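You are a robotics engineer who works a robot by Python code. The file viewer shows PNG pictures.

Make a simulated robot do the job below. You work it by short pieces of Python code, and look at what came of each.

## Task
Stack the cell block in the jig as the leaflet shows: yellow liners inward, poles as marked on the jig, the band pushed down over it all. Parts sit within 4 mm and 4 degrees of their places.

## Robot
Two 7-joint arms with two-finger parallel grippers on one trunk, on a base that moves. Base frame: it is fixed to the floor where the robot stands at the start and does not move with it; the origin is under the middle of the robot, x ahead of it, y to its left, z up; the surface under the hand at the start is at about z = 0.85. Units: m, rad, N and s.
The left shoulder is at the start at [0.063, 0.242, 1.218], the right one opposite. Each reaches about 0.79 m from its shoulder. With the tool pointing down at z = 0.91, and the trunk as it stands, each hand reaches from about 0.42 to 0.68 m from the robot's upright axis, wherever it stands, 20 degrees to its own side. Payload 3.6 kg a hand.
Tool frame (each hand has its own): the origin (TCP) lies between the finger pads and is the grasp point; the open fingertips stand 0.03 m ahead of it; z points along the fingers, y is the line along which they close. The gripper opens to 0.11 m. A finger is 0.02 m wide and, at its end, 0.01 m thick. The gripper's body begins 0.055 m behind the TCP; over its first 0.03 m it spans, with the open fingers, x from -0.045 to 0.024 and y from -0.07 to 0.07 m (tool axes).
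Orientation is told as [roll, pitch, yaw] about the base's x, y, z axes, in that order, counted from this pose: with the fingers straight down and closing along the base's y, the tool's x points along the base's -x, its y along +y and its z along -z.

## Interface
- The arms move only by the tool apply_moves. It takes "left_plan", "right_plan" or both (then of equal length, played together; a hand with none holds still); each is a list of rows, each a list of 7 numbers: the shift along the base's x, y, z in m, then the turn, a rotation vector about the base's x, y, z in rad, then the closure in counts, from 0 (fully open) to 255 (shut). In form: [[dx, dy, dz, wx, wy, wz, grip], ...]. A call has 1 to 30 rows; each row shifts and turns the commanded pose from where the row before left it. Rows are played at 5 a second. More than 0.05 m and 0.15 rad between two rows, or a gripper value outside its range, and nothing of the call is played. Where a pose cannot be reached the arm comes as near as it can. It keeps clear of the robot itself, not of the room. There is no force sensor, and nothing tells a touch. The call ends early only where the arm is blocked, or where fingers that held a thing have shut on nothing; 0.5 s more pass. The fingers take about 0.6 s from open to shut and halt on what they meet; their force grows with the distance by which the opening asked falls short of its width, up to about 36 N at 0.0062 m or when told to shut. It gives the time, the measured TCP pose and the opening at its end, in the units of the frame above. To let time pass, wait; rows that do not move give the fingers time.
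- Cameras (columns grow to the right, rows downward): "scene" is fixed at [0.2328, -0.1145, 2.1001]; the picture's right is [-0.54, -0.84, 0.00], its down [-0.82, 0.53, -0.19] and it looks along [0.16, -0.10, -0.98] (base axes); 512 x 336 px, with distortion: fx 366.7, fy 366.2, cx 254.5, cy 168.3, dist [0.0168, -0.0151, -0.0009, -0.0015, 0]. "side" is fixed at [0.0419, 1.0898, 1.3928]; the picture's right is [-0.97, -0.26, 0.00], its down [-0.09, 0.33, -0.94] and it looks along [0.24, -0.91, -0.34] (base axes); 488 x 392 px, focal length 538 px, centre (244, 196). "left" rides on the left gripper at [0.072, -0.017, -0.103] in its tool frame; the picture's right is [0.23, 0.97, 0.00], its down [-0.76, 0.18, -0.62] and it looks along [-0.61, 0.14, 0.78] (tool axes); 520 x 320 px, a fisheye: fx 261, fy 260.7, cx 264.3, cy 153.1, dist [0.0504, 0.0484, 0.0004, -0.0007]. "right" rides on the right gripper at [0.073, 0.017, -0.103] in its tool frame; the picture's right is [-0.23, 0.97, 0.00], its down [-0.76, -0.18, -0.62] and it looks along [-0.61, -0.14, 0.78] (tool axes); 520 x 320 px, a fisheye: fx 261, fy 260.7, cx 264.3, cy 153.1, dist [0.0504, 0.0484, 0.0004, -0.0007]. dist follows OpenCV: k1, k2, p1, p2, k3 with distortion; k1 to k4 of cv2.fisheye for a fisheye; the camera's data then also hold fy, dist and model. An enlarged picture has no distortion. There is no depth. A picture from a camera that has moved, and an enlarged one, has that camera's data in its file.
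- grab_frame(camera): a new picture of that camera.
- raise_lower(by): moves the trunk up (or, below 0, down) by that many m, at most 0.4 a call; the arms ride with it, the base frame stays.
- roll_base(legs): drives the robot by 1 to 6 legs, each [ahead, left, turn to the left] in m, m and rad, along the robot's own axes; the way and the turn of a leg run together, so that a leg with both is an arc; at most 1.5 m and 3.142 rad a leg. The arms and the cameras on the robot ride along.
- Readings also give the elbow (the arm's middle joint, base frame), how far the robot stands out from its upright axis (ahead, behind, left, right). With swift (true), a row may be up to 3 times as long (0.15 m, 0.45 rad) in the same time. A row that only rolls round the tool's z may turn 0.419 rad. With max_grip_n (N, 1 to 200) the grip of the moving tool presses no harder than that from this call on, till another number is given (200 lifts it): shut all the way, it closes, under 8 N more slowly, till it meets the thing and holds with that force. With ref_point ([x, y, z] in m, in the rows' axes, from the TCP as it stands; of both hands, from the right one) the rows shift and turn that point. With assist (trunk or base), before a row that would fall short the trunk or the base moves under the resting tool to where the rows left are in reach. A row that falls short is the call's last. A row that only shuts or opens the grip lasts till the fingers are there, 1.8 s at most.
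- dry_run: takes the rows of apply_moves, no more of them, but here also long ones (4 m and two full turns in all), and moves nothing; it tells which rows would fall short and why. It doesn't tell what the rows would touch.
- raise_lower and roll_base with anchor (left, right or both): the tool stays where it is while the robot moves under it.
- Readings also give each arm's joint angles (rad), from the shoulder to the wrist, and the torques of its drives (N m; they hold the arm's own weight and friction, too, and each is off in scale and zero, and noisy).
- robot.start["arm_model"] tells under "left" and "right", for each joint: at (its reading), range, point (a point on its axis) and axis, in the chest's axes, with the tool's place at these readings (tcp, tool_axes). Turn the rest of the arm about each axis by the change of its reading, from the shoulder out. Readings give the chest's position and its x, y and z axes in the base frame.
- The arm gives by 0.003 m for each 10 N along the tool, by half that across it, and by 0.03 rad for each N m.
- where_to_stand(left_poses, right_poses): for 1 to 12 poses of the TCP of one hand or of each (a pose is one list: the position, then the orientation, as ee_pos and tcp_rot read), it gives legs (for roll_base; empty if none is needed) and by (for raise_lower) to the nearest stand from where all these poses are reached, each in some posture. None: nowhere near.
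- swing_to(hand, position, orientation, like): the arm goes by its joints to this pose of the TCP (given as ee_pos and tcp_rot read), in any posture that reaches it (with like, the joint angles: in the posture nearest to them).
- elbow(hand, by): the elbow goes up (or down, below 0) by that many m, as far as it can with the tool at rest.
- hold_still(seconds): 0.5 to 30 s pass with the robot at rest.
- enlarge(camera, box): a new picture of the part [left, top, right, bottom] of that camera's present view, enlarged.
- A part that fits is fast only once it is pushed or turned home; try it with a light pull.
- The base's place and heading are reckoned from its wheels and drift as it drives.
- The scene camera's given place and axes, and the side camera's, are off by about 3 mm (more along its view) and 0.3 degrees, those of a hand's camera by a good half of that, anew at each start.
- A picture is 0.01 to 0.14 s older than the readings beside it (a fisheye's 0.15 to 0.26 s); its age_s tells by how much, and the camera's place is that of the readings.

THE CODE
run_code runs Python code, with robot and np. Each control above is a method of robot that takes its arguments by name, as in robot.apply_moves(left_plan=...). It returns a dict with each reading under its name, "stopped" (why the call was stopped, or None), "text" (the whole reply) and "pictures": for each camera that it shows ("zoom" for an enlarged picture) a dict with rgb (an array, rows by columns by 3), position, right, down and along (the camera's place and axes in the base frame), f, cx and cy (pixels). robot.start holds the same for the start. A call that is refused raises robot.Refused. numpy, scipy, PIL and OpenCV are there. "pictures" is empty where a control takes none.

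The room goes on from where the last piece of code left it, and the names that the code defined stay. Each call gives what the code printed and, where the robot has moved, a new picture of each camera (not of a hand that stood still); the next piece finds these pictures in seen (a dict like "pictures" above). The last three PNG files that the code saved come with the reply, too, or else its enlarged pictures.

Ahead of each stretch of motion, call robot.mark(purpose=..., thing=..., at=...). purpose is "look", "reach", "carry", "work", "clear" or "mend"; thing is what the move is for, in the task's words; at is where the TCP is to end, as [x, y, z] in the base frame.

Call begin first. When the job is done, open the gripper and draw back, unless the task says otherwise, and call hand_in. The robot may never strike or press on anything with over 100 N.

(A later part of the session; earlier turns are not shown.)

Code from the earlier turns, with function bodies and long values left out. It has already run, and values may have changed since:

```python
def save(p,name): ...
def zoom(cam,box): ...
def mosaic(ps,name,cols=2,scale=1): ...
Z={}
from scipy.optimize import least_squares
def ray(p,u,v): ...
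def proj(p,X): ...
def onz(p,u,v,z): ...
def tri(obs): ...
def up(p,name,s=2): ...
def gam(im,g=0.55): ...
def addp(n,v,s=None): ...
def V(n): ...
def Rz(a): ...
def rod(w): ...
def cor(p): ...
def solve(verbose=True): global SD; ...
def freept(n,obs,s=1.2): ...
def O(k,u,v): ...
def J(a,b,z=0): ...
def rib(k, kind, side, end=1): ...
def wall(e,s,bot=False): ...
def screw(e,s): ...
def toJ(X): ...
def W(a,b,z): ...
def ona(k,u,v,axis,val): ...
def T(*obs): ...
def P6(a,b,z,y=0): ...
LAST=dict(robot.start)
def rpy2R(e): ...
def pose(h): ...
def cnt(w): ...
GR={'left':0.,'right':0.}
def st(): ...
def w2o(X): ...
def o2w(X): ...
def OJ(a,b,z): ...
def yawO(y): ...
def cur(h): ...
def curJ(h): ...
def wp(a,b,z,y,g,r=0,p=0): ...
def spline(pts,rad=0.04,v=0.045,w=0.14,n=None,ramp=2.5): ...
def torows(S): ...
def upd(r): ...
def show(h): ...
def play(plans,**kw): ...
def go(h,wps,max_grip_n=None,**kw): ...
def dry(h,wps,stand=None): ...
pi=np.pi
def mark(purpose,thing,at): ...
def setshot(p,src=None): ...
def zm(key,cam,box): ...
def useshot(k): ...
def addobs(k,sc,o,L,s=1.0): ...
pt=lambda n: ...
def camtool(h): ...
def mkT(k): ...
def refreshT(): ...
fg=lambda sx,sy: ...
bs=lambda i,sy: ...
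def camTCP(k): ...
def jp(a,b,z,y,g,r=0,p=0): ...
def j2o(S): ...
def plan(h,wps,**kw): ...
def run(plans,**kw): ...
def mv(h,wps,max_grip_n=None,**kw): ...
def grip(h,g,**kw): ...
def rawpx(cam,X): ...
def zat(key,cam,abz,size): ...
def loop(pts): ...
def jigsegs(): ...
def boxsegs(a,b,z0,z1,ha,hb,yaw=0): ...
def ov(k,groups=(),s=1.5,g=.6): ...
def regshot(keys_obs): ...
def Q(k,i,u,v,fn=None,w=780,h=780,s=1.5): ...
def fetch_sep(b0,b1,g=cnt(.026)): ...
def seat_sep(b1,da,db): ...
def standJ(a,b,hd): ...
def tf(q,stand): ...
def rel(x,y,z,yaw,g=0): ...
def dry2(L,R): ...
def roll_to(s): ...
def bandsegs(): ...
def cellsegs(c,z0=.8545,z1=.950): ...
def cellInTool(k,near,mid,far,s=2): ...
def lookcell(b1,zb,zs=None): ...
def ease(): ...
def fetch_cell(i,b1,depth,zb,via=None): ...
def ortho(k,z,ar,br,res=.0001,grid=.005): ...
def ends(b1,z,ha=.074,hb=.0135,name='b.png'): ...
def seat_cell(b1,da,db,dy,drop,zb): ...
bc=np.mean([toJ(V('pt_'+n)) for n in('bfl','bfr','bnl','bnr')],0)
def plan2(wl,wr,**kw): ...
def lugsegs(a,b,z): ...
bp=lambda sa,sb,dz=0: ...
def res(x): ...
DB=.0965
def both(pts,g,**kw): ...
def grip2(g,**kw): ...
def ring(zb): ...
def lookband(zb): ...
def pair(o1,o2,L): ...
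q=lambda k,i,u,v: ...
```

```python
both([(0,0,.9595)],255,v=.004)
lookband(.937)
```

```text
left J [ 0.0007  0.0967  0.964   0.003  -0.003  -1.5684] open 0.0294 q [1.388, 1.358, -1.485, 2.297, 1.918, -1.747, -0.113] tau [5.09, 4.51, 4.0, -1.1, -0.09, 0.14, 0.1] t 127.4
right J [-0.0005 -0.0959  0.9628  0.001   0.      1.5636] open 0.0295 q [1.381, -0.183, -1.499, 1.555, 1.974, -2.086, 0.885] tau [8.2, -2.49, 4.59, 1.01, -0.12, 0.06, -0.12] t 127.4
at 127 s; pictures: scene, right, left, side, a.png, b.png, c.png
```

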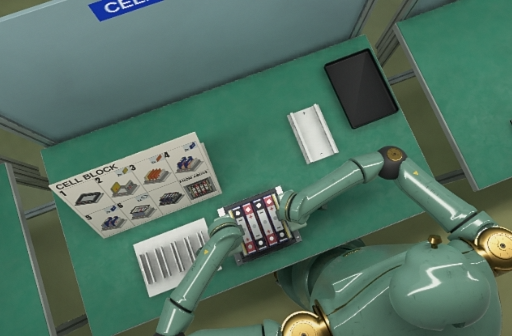

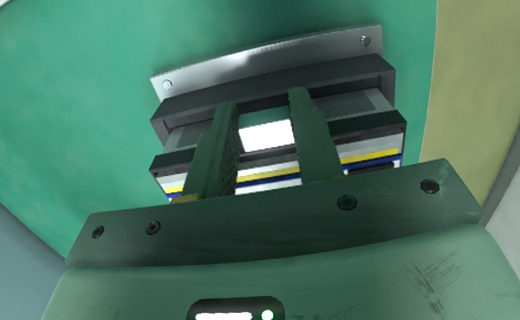

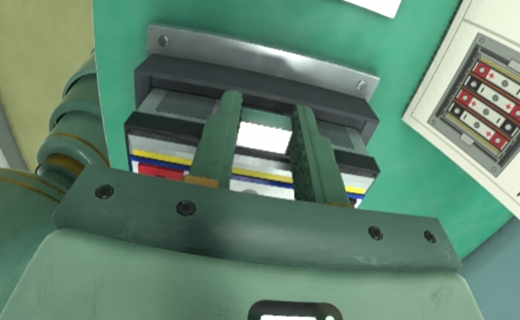

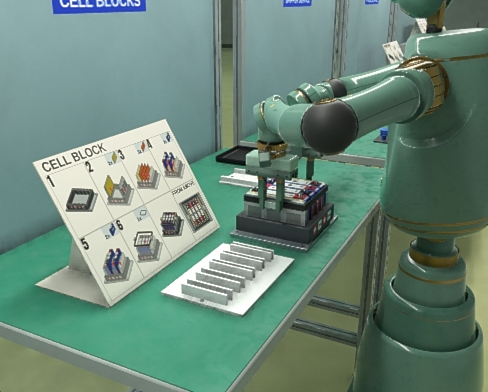

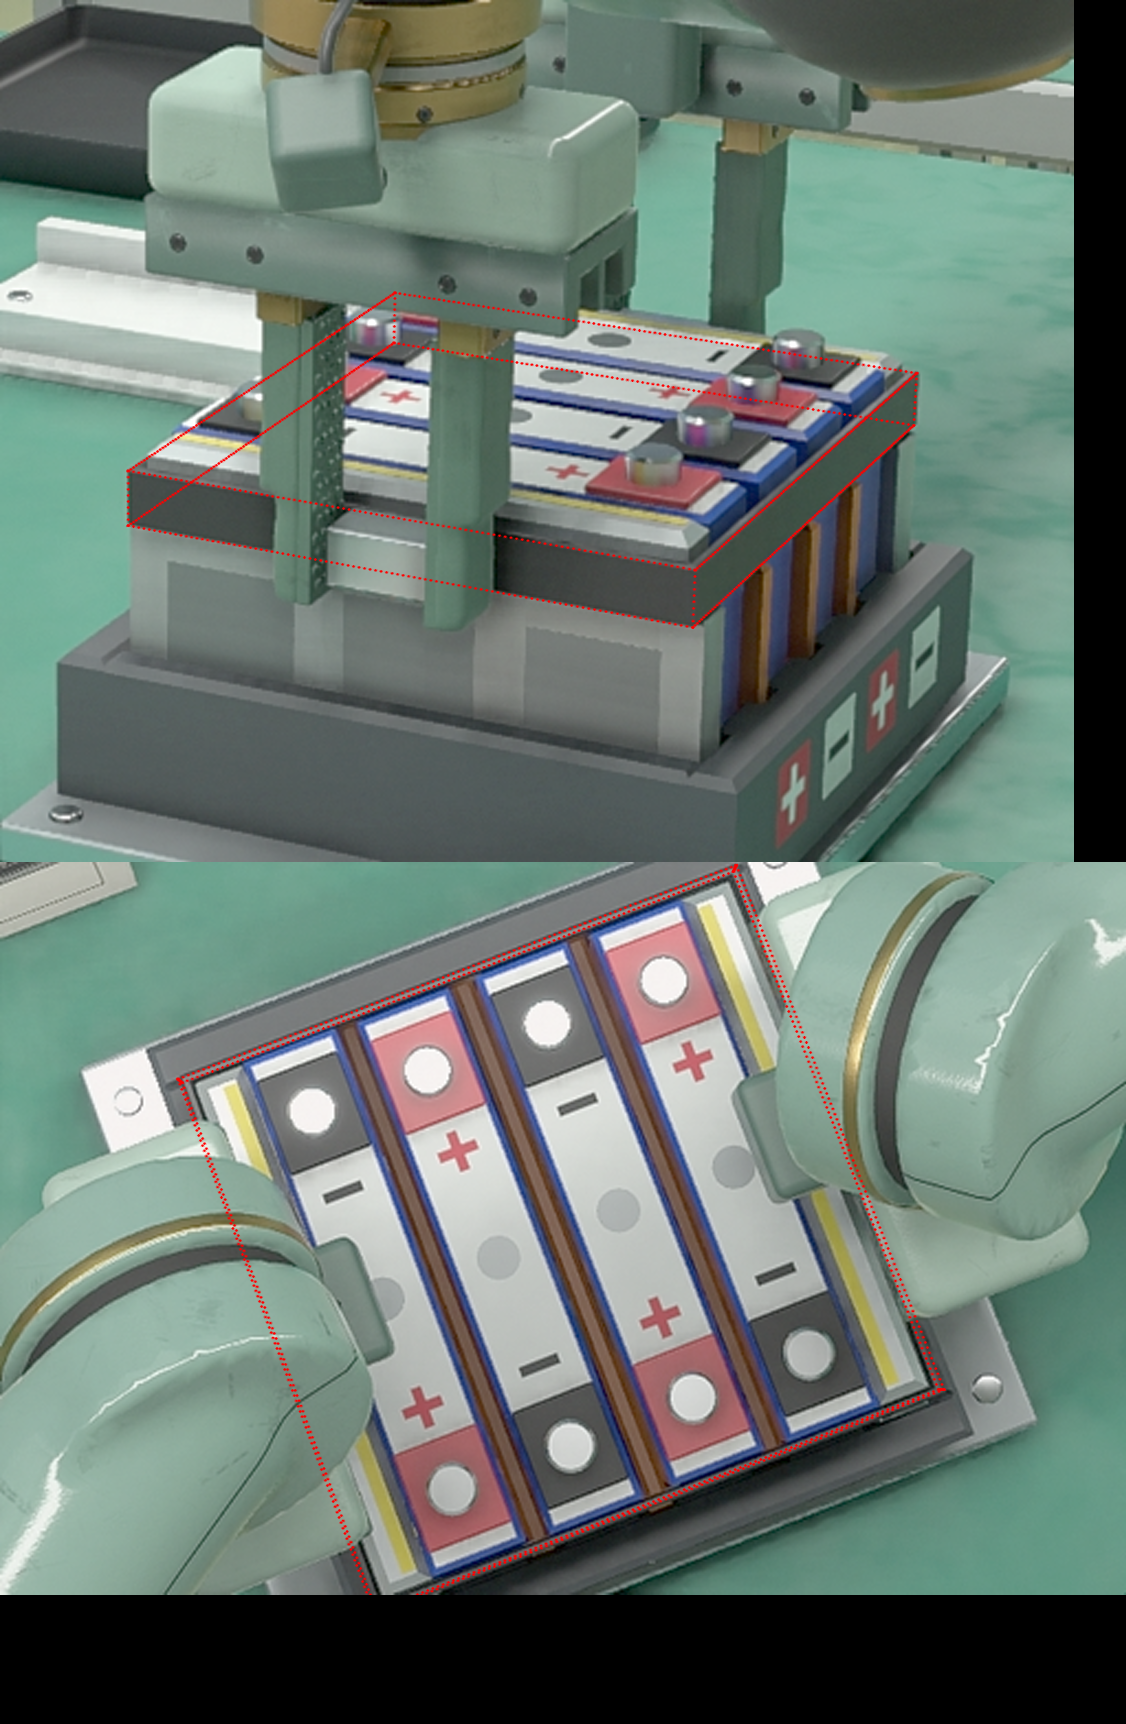

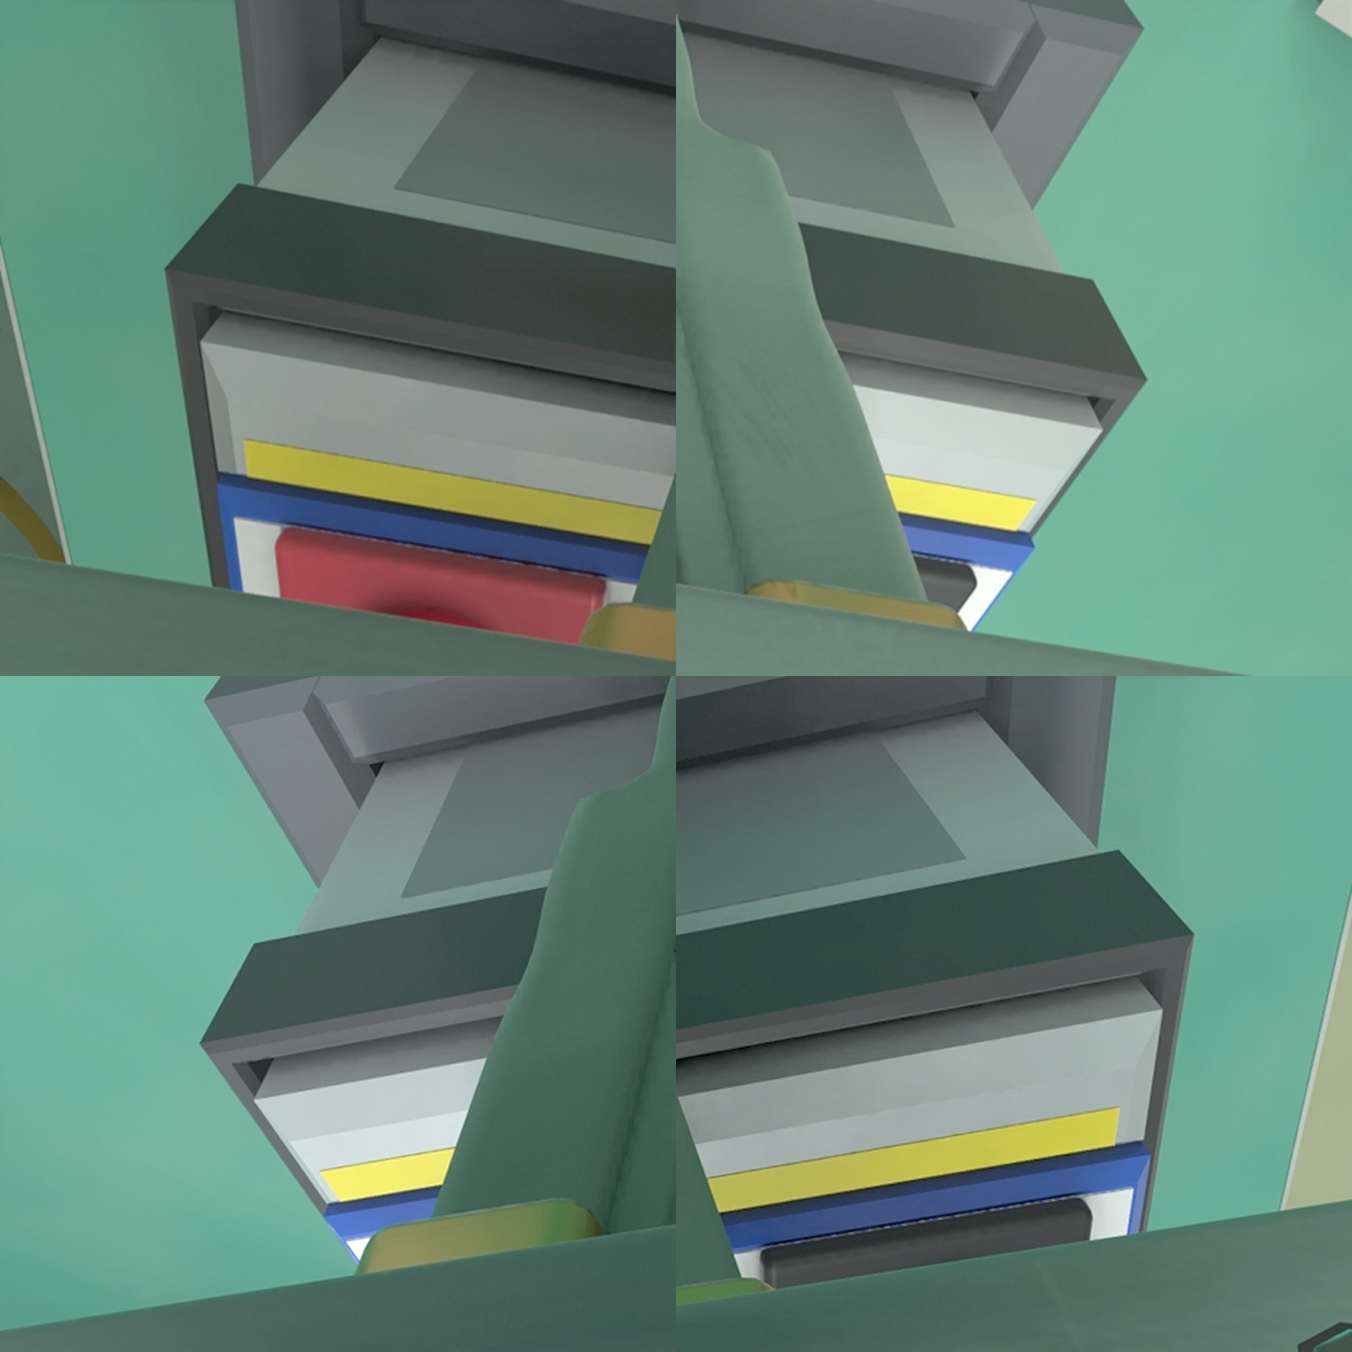

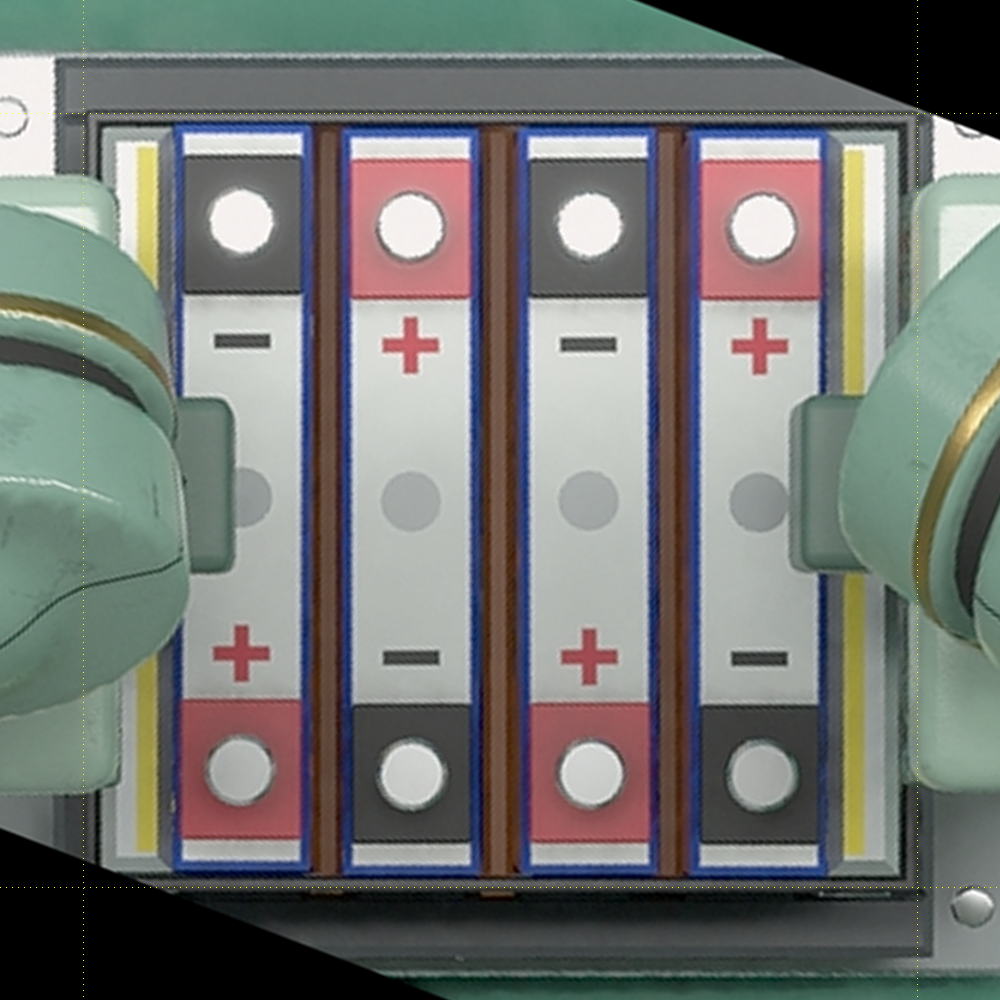

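```python
zat('p0','side',(-.077,.07,.94),45)
both([(0,0,.9555)],255,v=.003)
zat('p1','side',(-.077,.07,.94),45)
both([(0,0,.9655)],255,v=.004)
zat('p2','side',(-.077,.07,.94),45)
mosaic([ov(k,[ring(.937)],1.5) for k in('p0','p1','p2')],'a.png')
```

```text
left J [ 0.0006  0.0966  0.964   0.005   0.     -1.5664] open 0.0294 q [1.386, 1.356, -1.485, 2.292, 1.92, -1.747, -0.117] tau [3.15, 2.79, 1.84, -2.36, -0.11, 0.44, 0.21] t 128.3
right J [-0.0006 -0.096   0.9628  0.     -0.001   1.5676] open 0.0294 q [1.379, -0.183, -1.499, 1.553, 1.97, -2.084, 0.88] tau [7.04, -2.33, 2.61, 1.2, 0.18, 0.38, 0.01] t 128.3
left J [ 0.001   0.0964  0.9668  0.003  -0.002  -1.5664] open 0.0294 q [1.396, 1.361, -1.478, 2.302, 1.937, -1.759, -0.106] tau [7.43, 3.65, 6.3, -0.33, 0.02, 0.27, 0.16] t 129.6
right J [ 0.0007 -0.0968  0.9668  0.001   0.001   1.5676] open 0.0294 q [1.382, -0.183, -1.487, 1.562, 1.984, -2.108, 0.899] tau [10.24, -3.34, 6.76, 1.88, -0.08, 0.39, 0.09] t 129.6
at 130 s; pictures: scene, right, side, a.png
```

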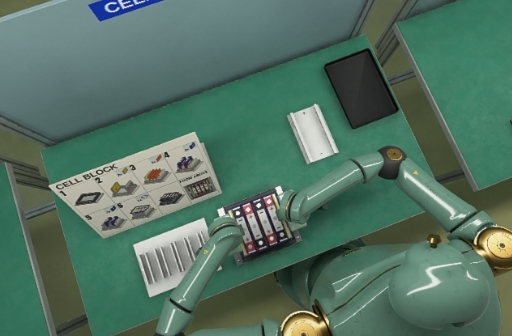

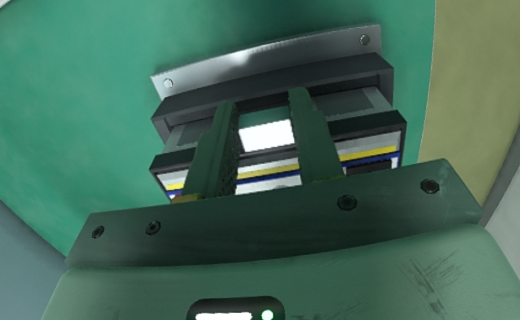

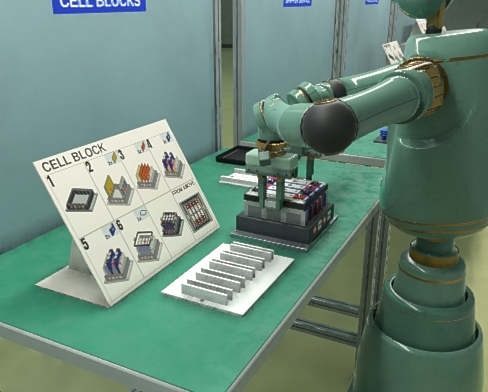

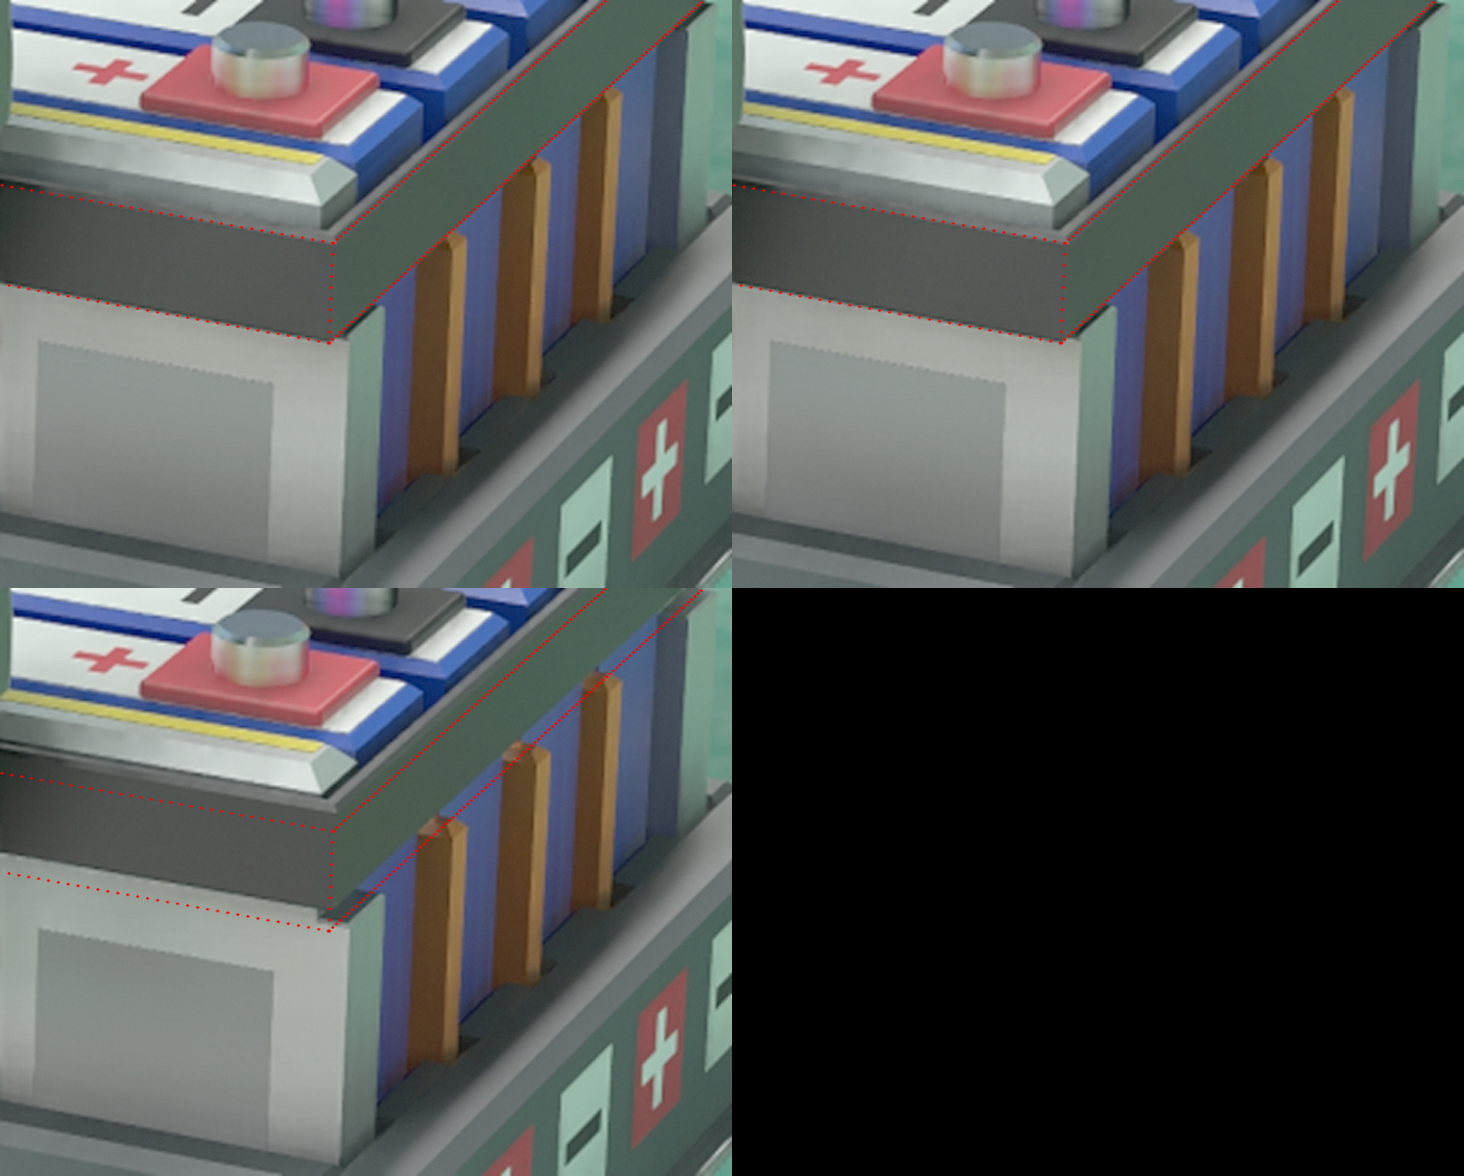

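```python
mark('work','band',OJ(0,-DB,.988))
both([(0,0,.988)],255,v=.008)
lookband(.9625)
```

```text
left J [ 0.0025  0.0961  0.9896  0.002   0.     -1.5674] open 0.0294 q [1.449, 1.368, -1.45, 2.318, 2.032, -1.834, -0.072] tau [8.3, 3.92, 6.49, -1.89, -0.16, -0.14, 0.19] t 130.9
right J [ 0.0004 -0.0964  0.9901 -0.001  -0.001   1.5636] open 0.0294 q [1.445, -0.187, -1.473, 1.578, 2.054, -2.119, 0.929] tau [9.78, -2.42, 6.54, 1.38, 0.05, -0.15, -0.04] t 130.9
at 131 s; pictures: scene, right, left, side, a.png, b.png, c.png
```

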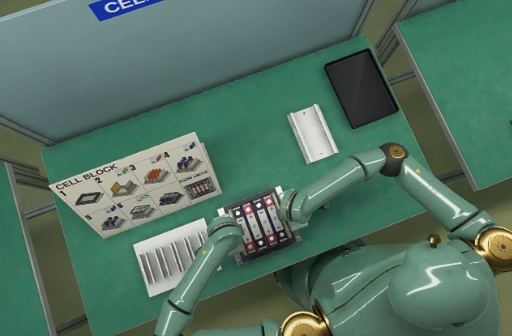

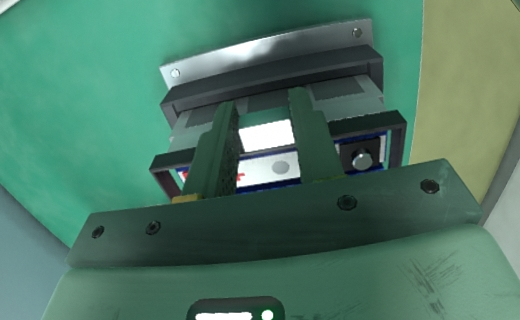

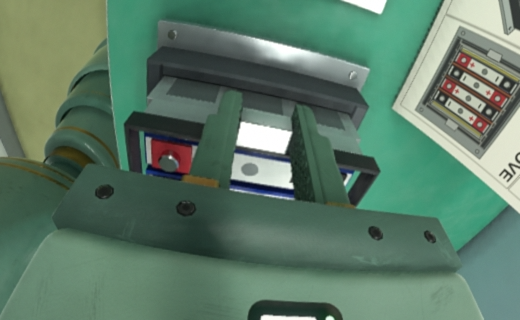

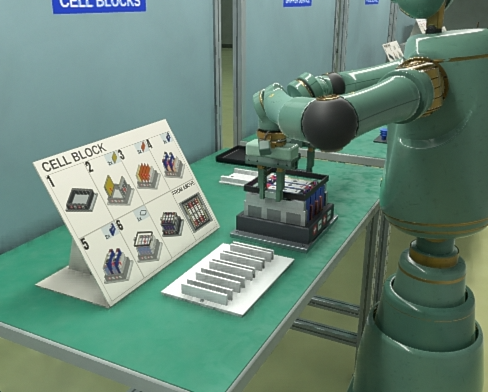

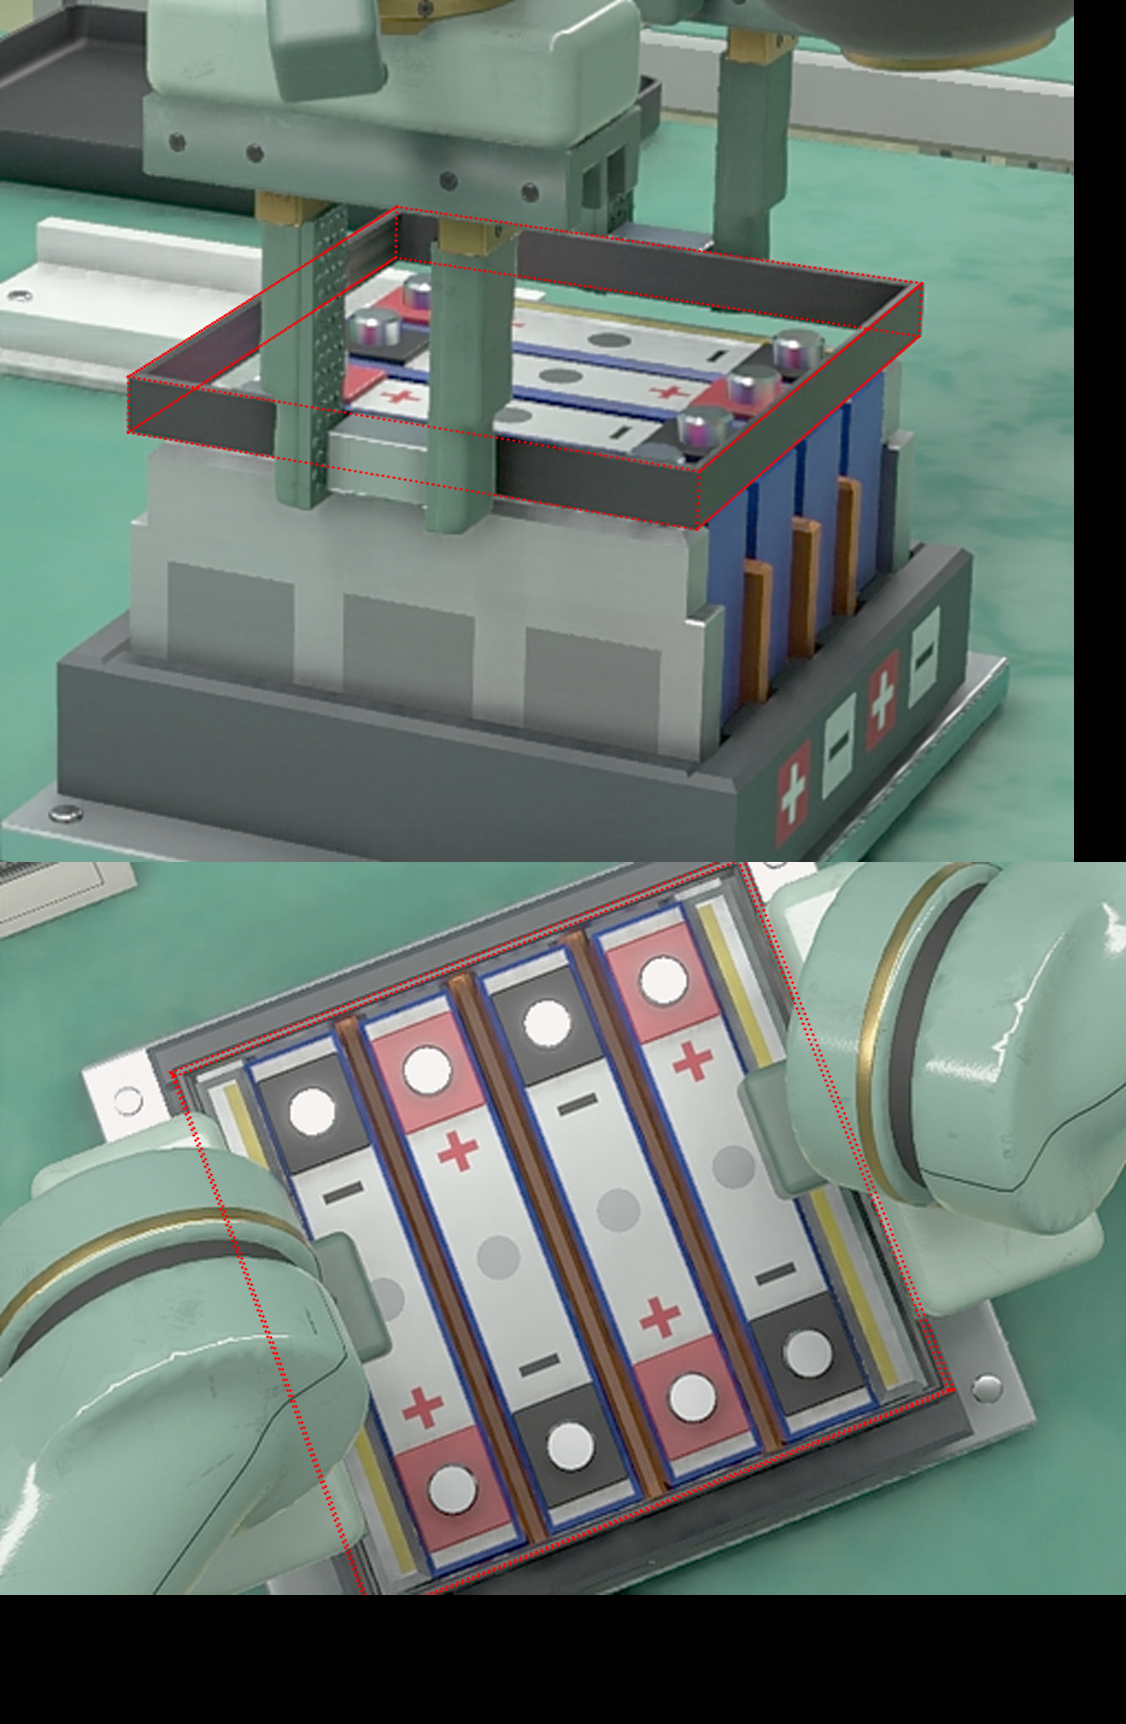

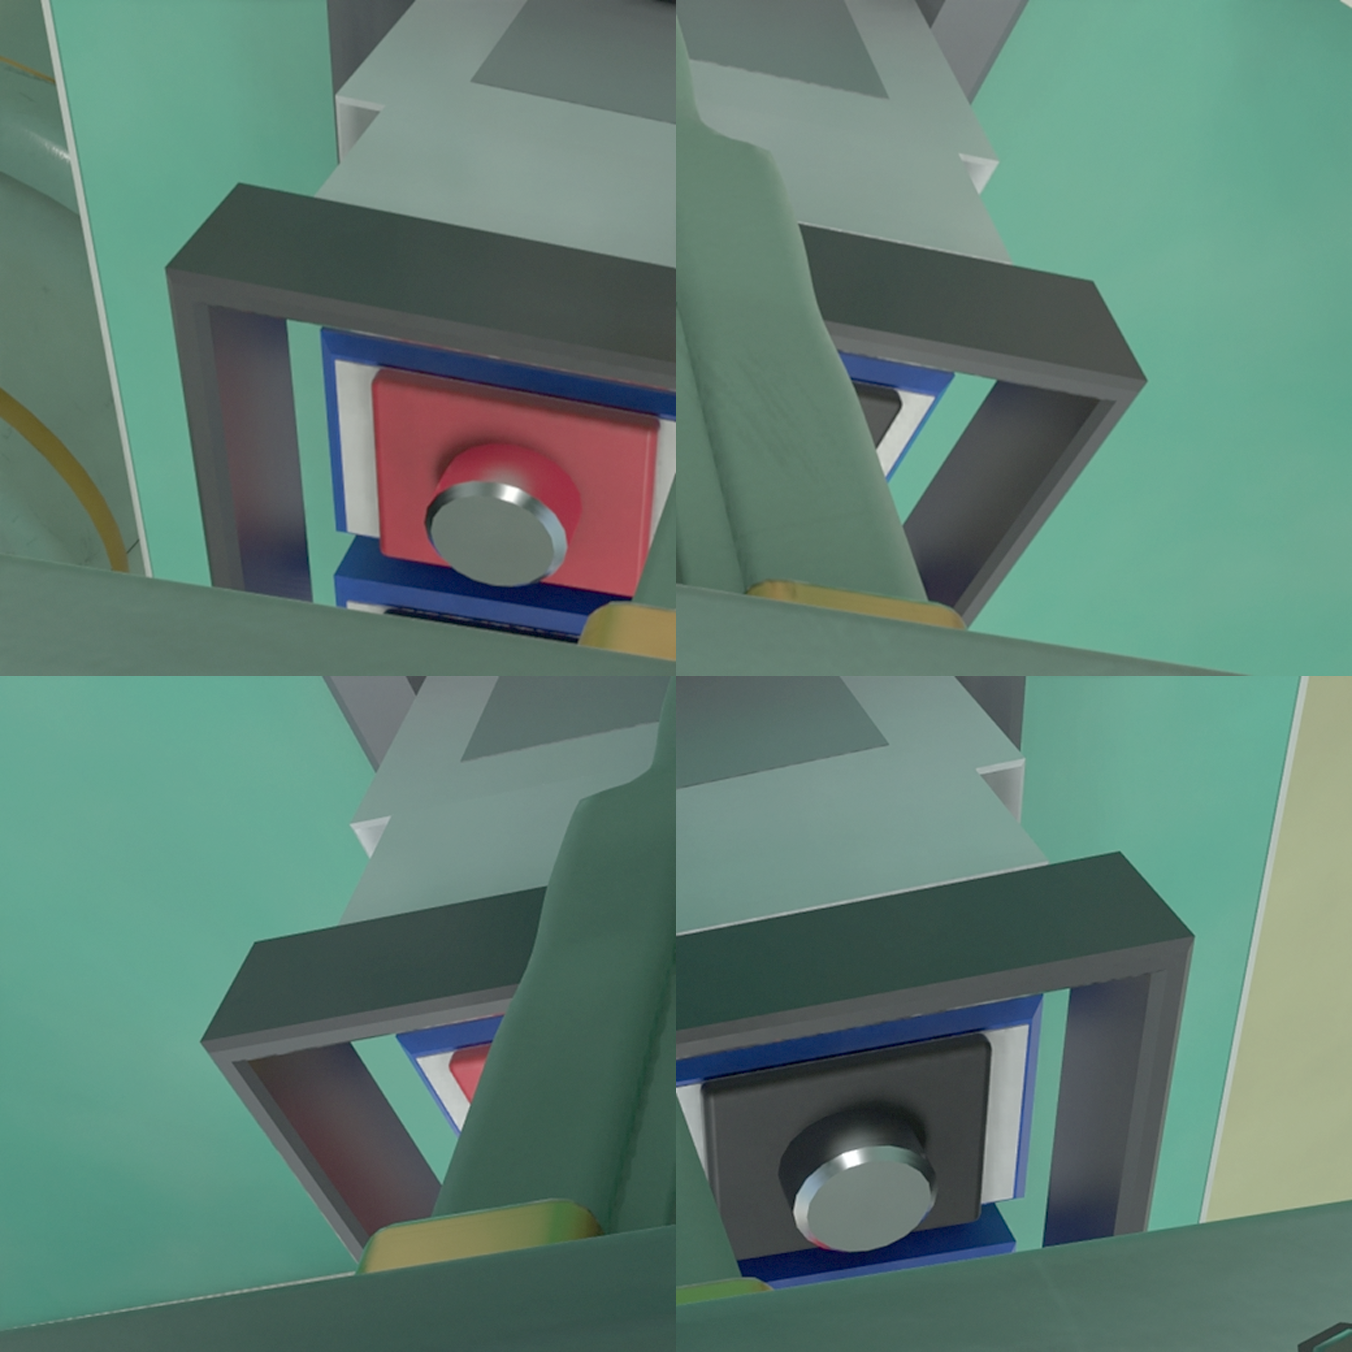

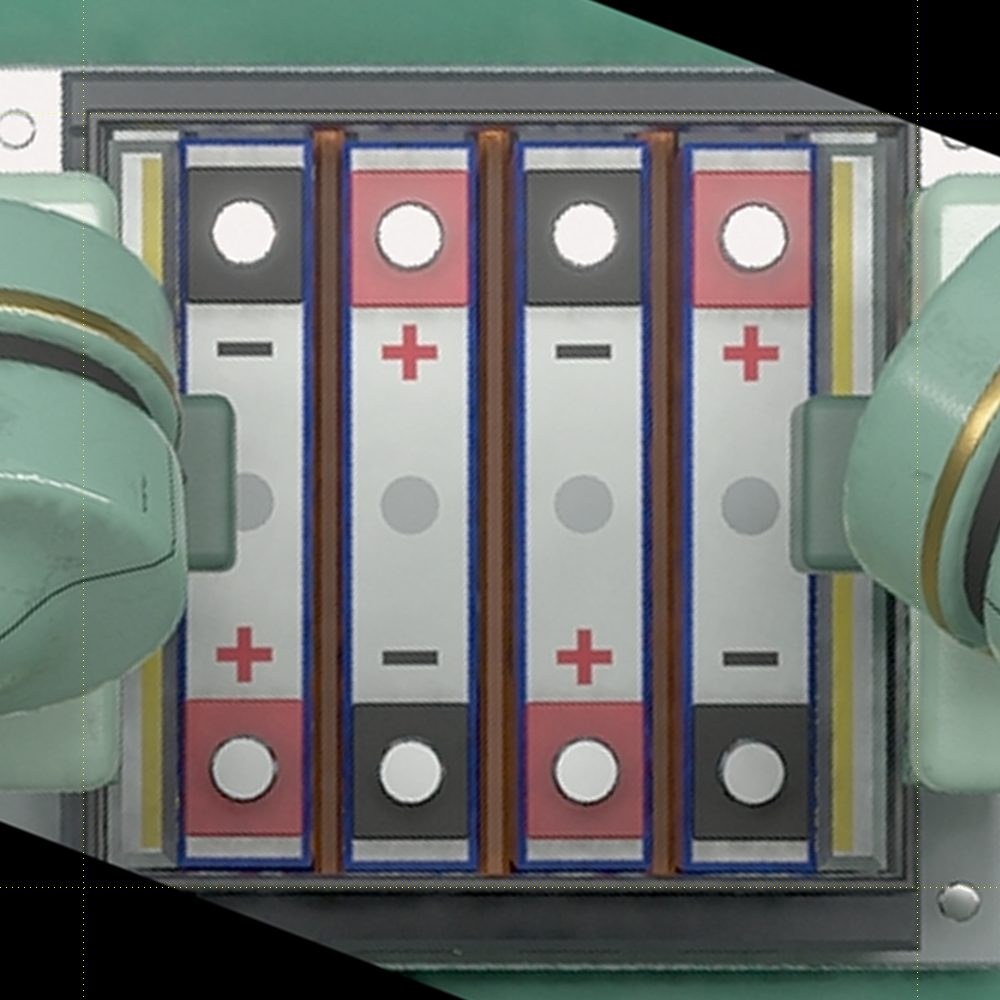

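```python
mark('work','band',OJ(0,-DB,.9625))
both([(0,0,.953)],255,v=.005)
zat('p0','side',(-.077,.07,.94),45)
both([(0,0,.9637)],255,v=.003,ramp=3.5)
zat('p1','side',(-.077,.07,.94),45)
mosaic([ov(k,[ring(.937)],1.5) for k in('p0','p1')],'a.png')
```

```text
left J [ 0.0016  0.0967  0.9633  0.001   0.001  -1.5664] open 0.0294 q [1.375, 1.356, -1.471, 2.29, 1.923, -1.754, -0.113] tau [0.71, 1.38, 0.1, -2.05, -0.07, 0.76, 0.11] t 133.1
right J [-0.0007 -0.0967  0.9638 -0.002  -0.002   1.5676] open 0.0295 q [1.379, -0.185, -1.496, 1.552, 1.967, -2.086, 0.876] tau [4.25, -2.02, -0.62, 0.3, 0.21, 0.68, 0.06] t 133.1
left J [ 0.0009  0.0983  0.9653  0.     -0.002  -1.5684] open 0.0299 q [1.381, 1.36, -1.466, 2.299, 1.934, -1.761, -0.11] tau [8.29, 3.36, 6.4, -0.79, -0.04, 0.15, 0.41] t 135.0
right J [-0.0003 -0.0967  0.965  -0.002   0.001   1.5676] open 0.0291 q [1.381, -0.187, -1.489, 1.56, 1.977, -2.103, 0.897] tau [10.34, -4.18, 6.76, 1.58, 0.22, 0.15, 0.14] t 135.0
at 135 s; pictures: scene, right, left, side, a.png
```

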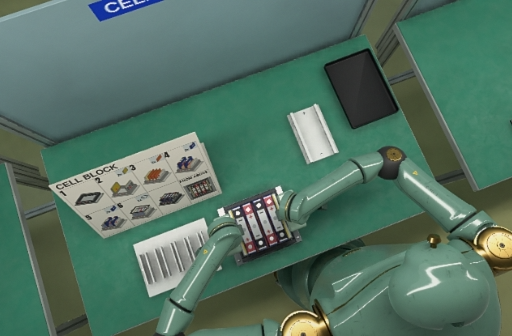

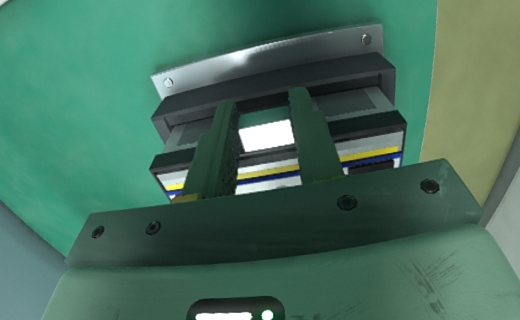

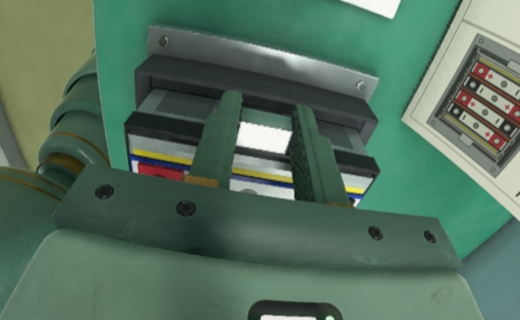

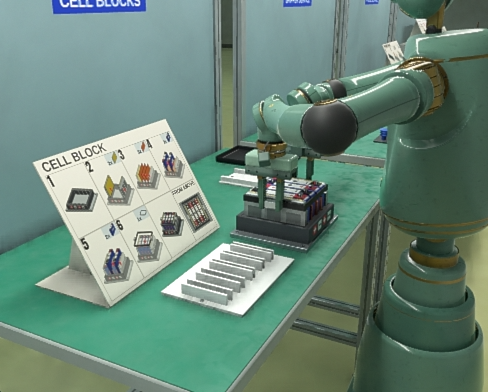

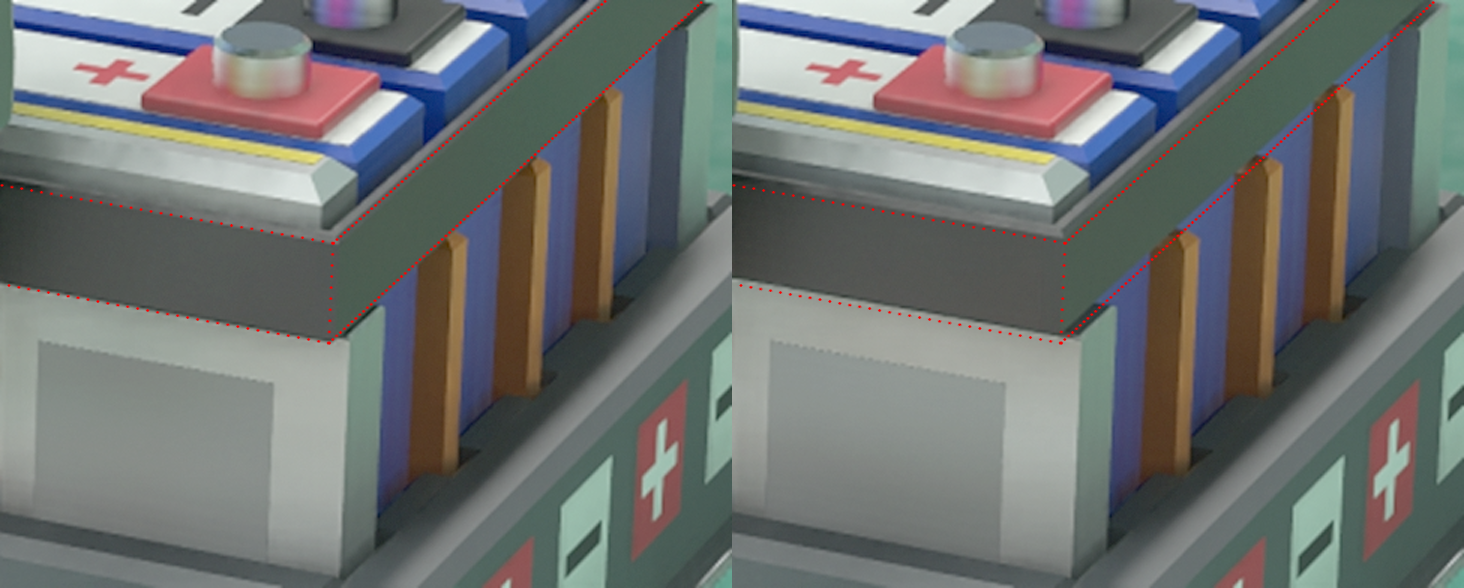

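```python
both([(0,0,.9605)],255,v=.003)
mark('clear','band',OJ(0,-.20,1.09))
g=cnt(.055); grip2(g)
run(plan2([jp(0,DB+.012,1.02,-pi/2,cnt(.08)),jp(0,.20,1.09,-pi/2,0)],[jp(0,-DB-.012,1.02,pi/2,cnt(.08)),jp(0,-.20,1.09,pi/2,0)],rad=.04,v=.035))
zat('d22','side',(0,0,.92),115); zat('s22','scene',(0,0,.96),120)
mosaic([ov('d22',[ring(.937)],2.2,.8),ov('s22',[],2.2,.8)],'a.png',cols=1)
zat('l22','left',(0,.03,.94),170);zat('r22','right',(0,-.03,.94),170); mosaic([ov(k,[],1.4,.8) for k in('l22','r22')],'b.png')
```

```text
left J [ 0.0003  0.0973  0.9637  0.003   0.003  -1.5694] open 0.0299 q [1.377, 1.358, -1.47, 2.3, 1.927, -1.761, -0.106] tau [7.04, 2.53, 5.33, -0.65, 0.22, 0.35, 0.46] t 135.8
right J [-0.001  -0.0964  0.9637 -0.001  -0.003   1.5646] open 0.0291 q [1.374, -0.183, -1.491, 1.564, 1.969, -2.098, 0.895] tau [9.52, -4.27, 5.47, 1.18, 0.14, 0.3, 0.14] t 135.8
left J [-0.0003  0.0962  0.9622  0.003   0.003  -1.5694] open 0.0553 q [1.372, 1.354, -1.471, 2.3, 1.918, -1.756, -0.105] tau [7.62, 4.51, 6.05, -0.14, -0.1, 0.09, 0.17] t 136.5
right J [ 0.0004 -0.0964  0.9628 -0.001   0.003   1.5646] open 0.0554 q [1.375, -0.188, -1.494, 1.553, 1.976, -2.101, 0.895] tau [10.23, -3.56, 6.51, 1.48, 0.04, -0.03, 0.06] t 136.5
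left J [-0.0001  0.2017  1.0892  0.002  -0.006  -1.5684] open 0.1088 q [1.604, 1.573, -1.269, 2.117, 2.452, -2.18, -0.281] tau [5.66, 1.65, 6.15, -2.22, -0.09, 0.07, 0.15] t 138.7
right J [-0.0016 -0.2     1.0914 -0.003   0.      1.5676] open 0.1087 q [1.709, 0.127, -1.377, 1.944, 2.419, -2.176, 1.052] tau [10.67, -0.33, 6.07, -0.41, 0.06, -0.03, 0.04] t 138.7
at 139 s; pictures: scene, right, left, side, a.png, b.png
```

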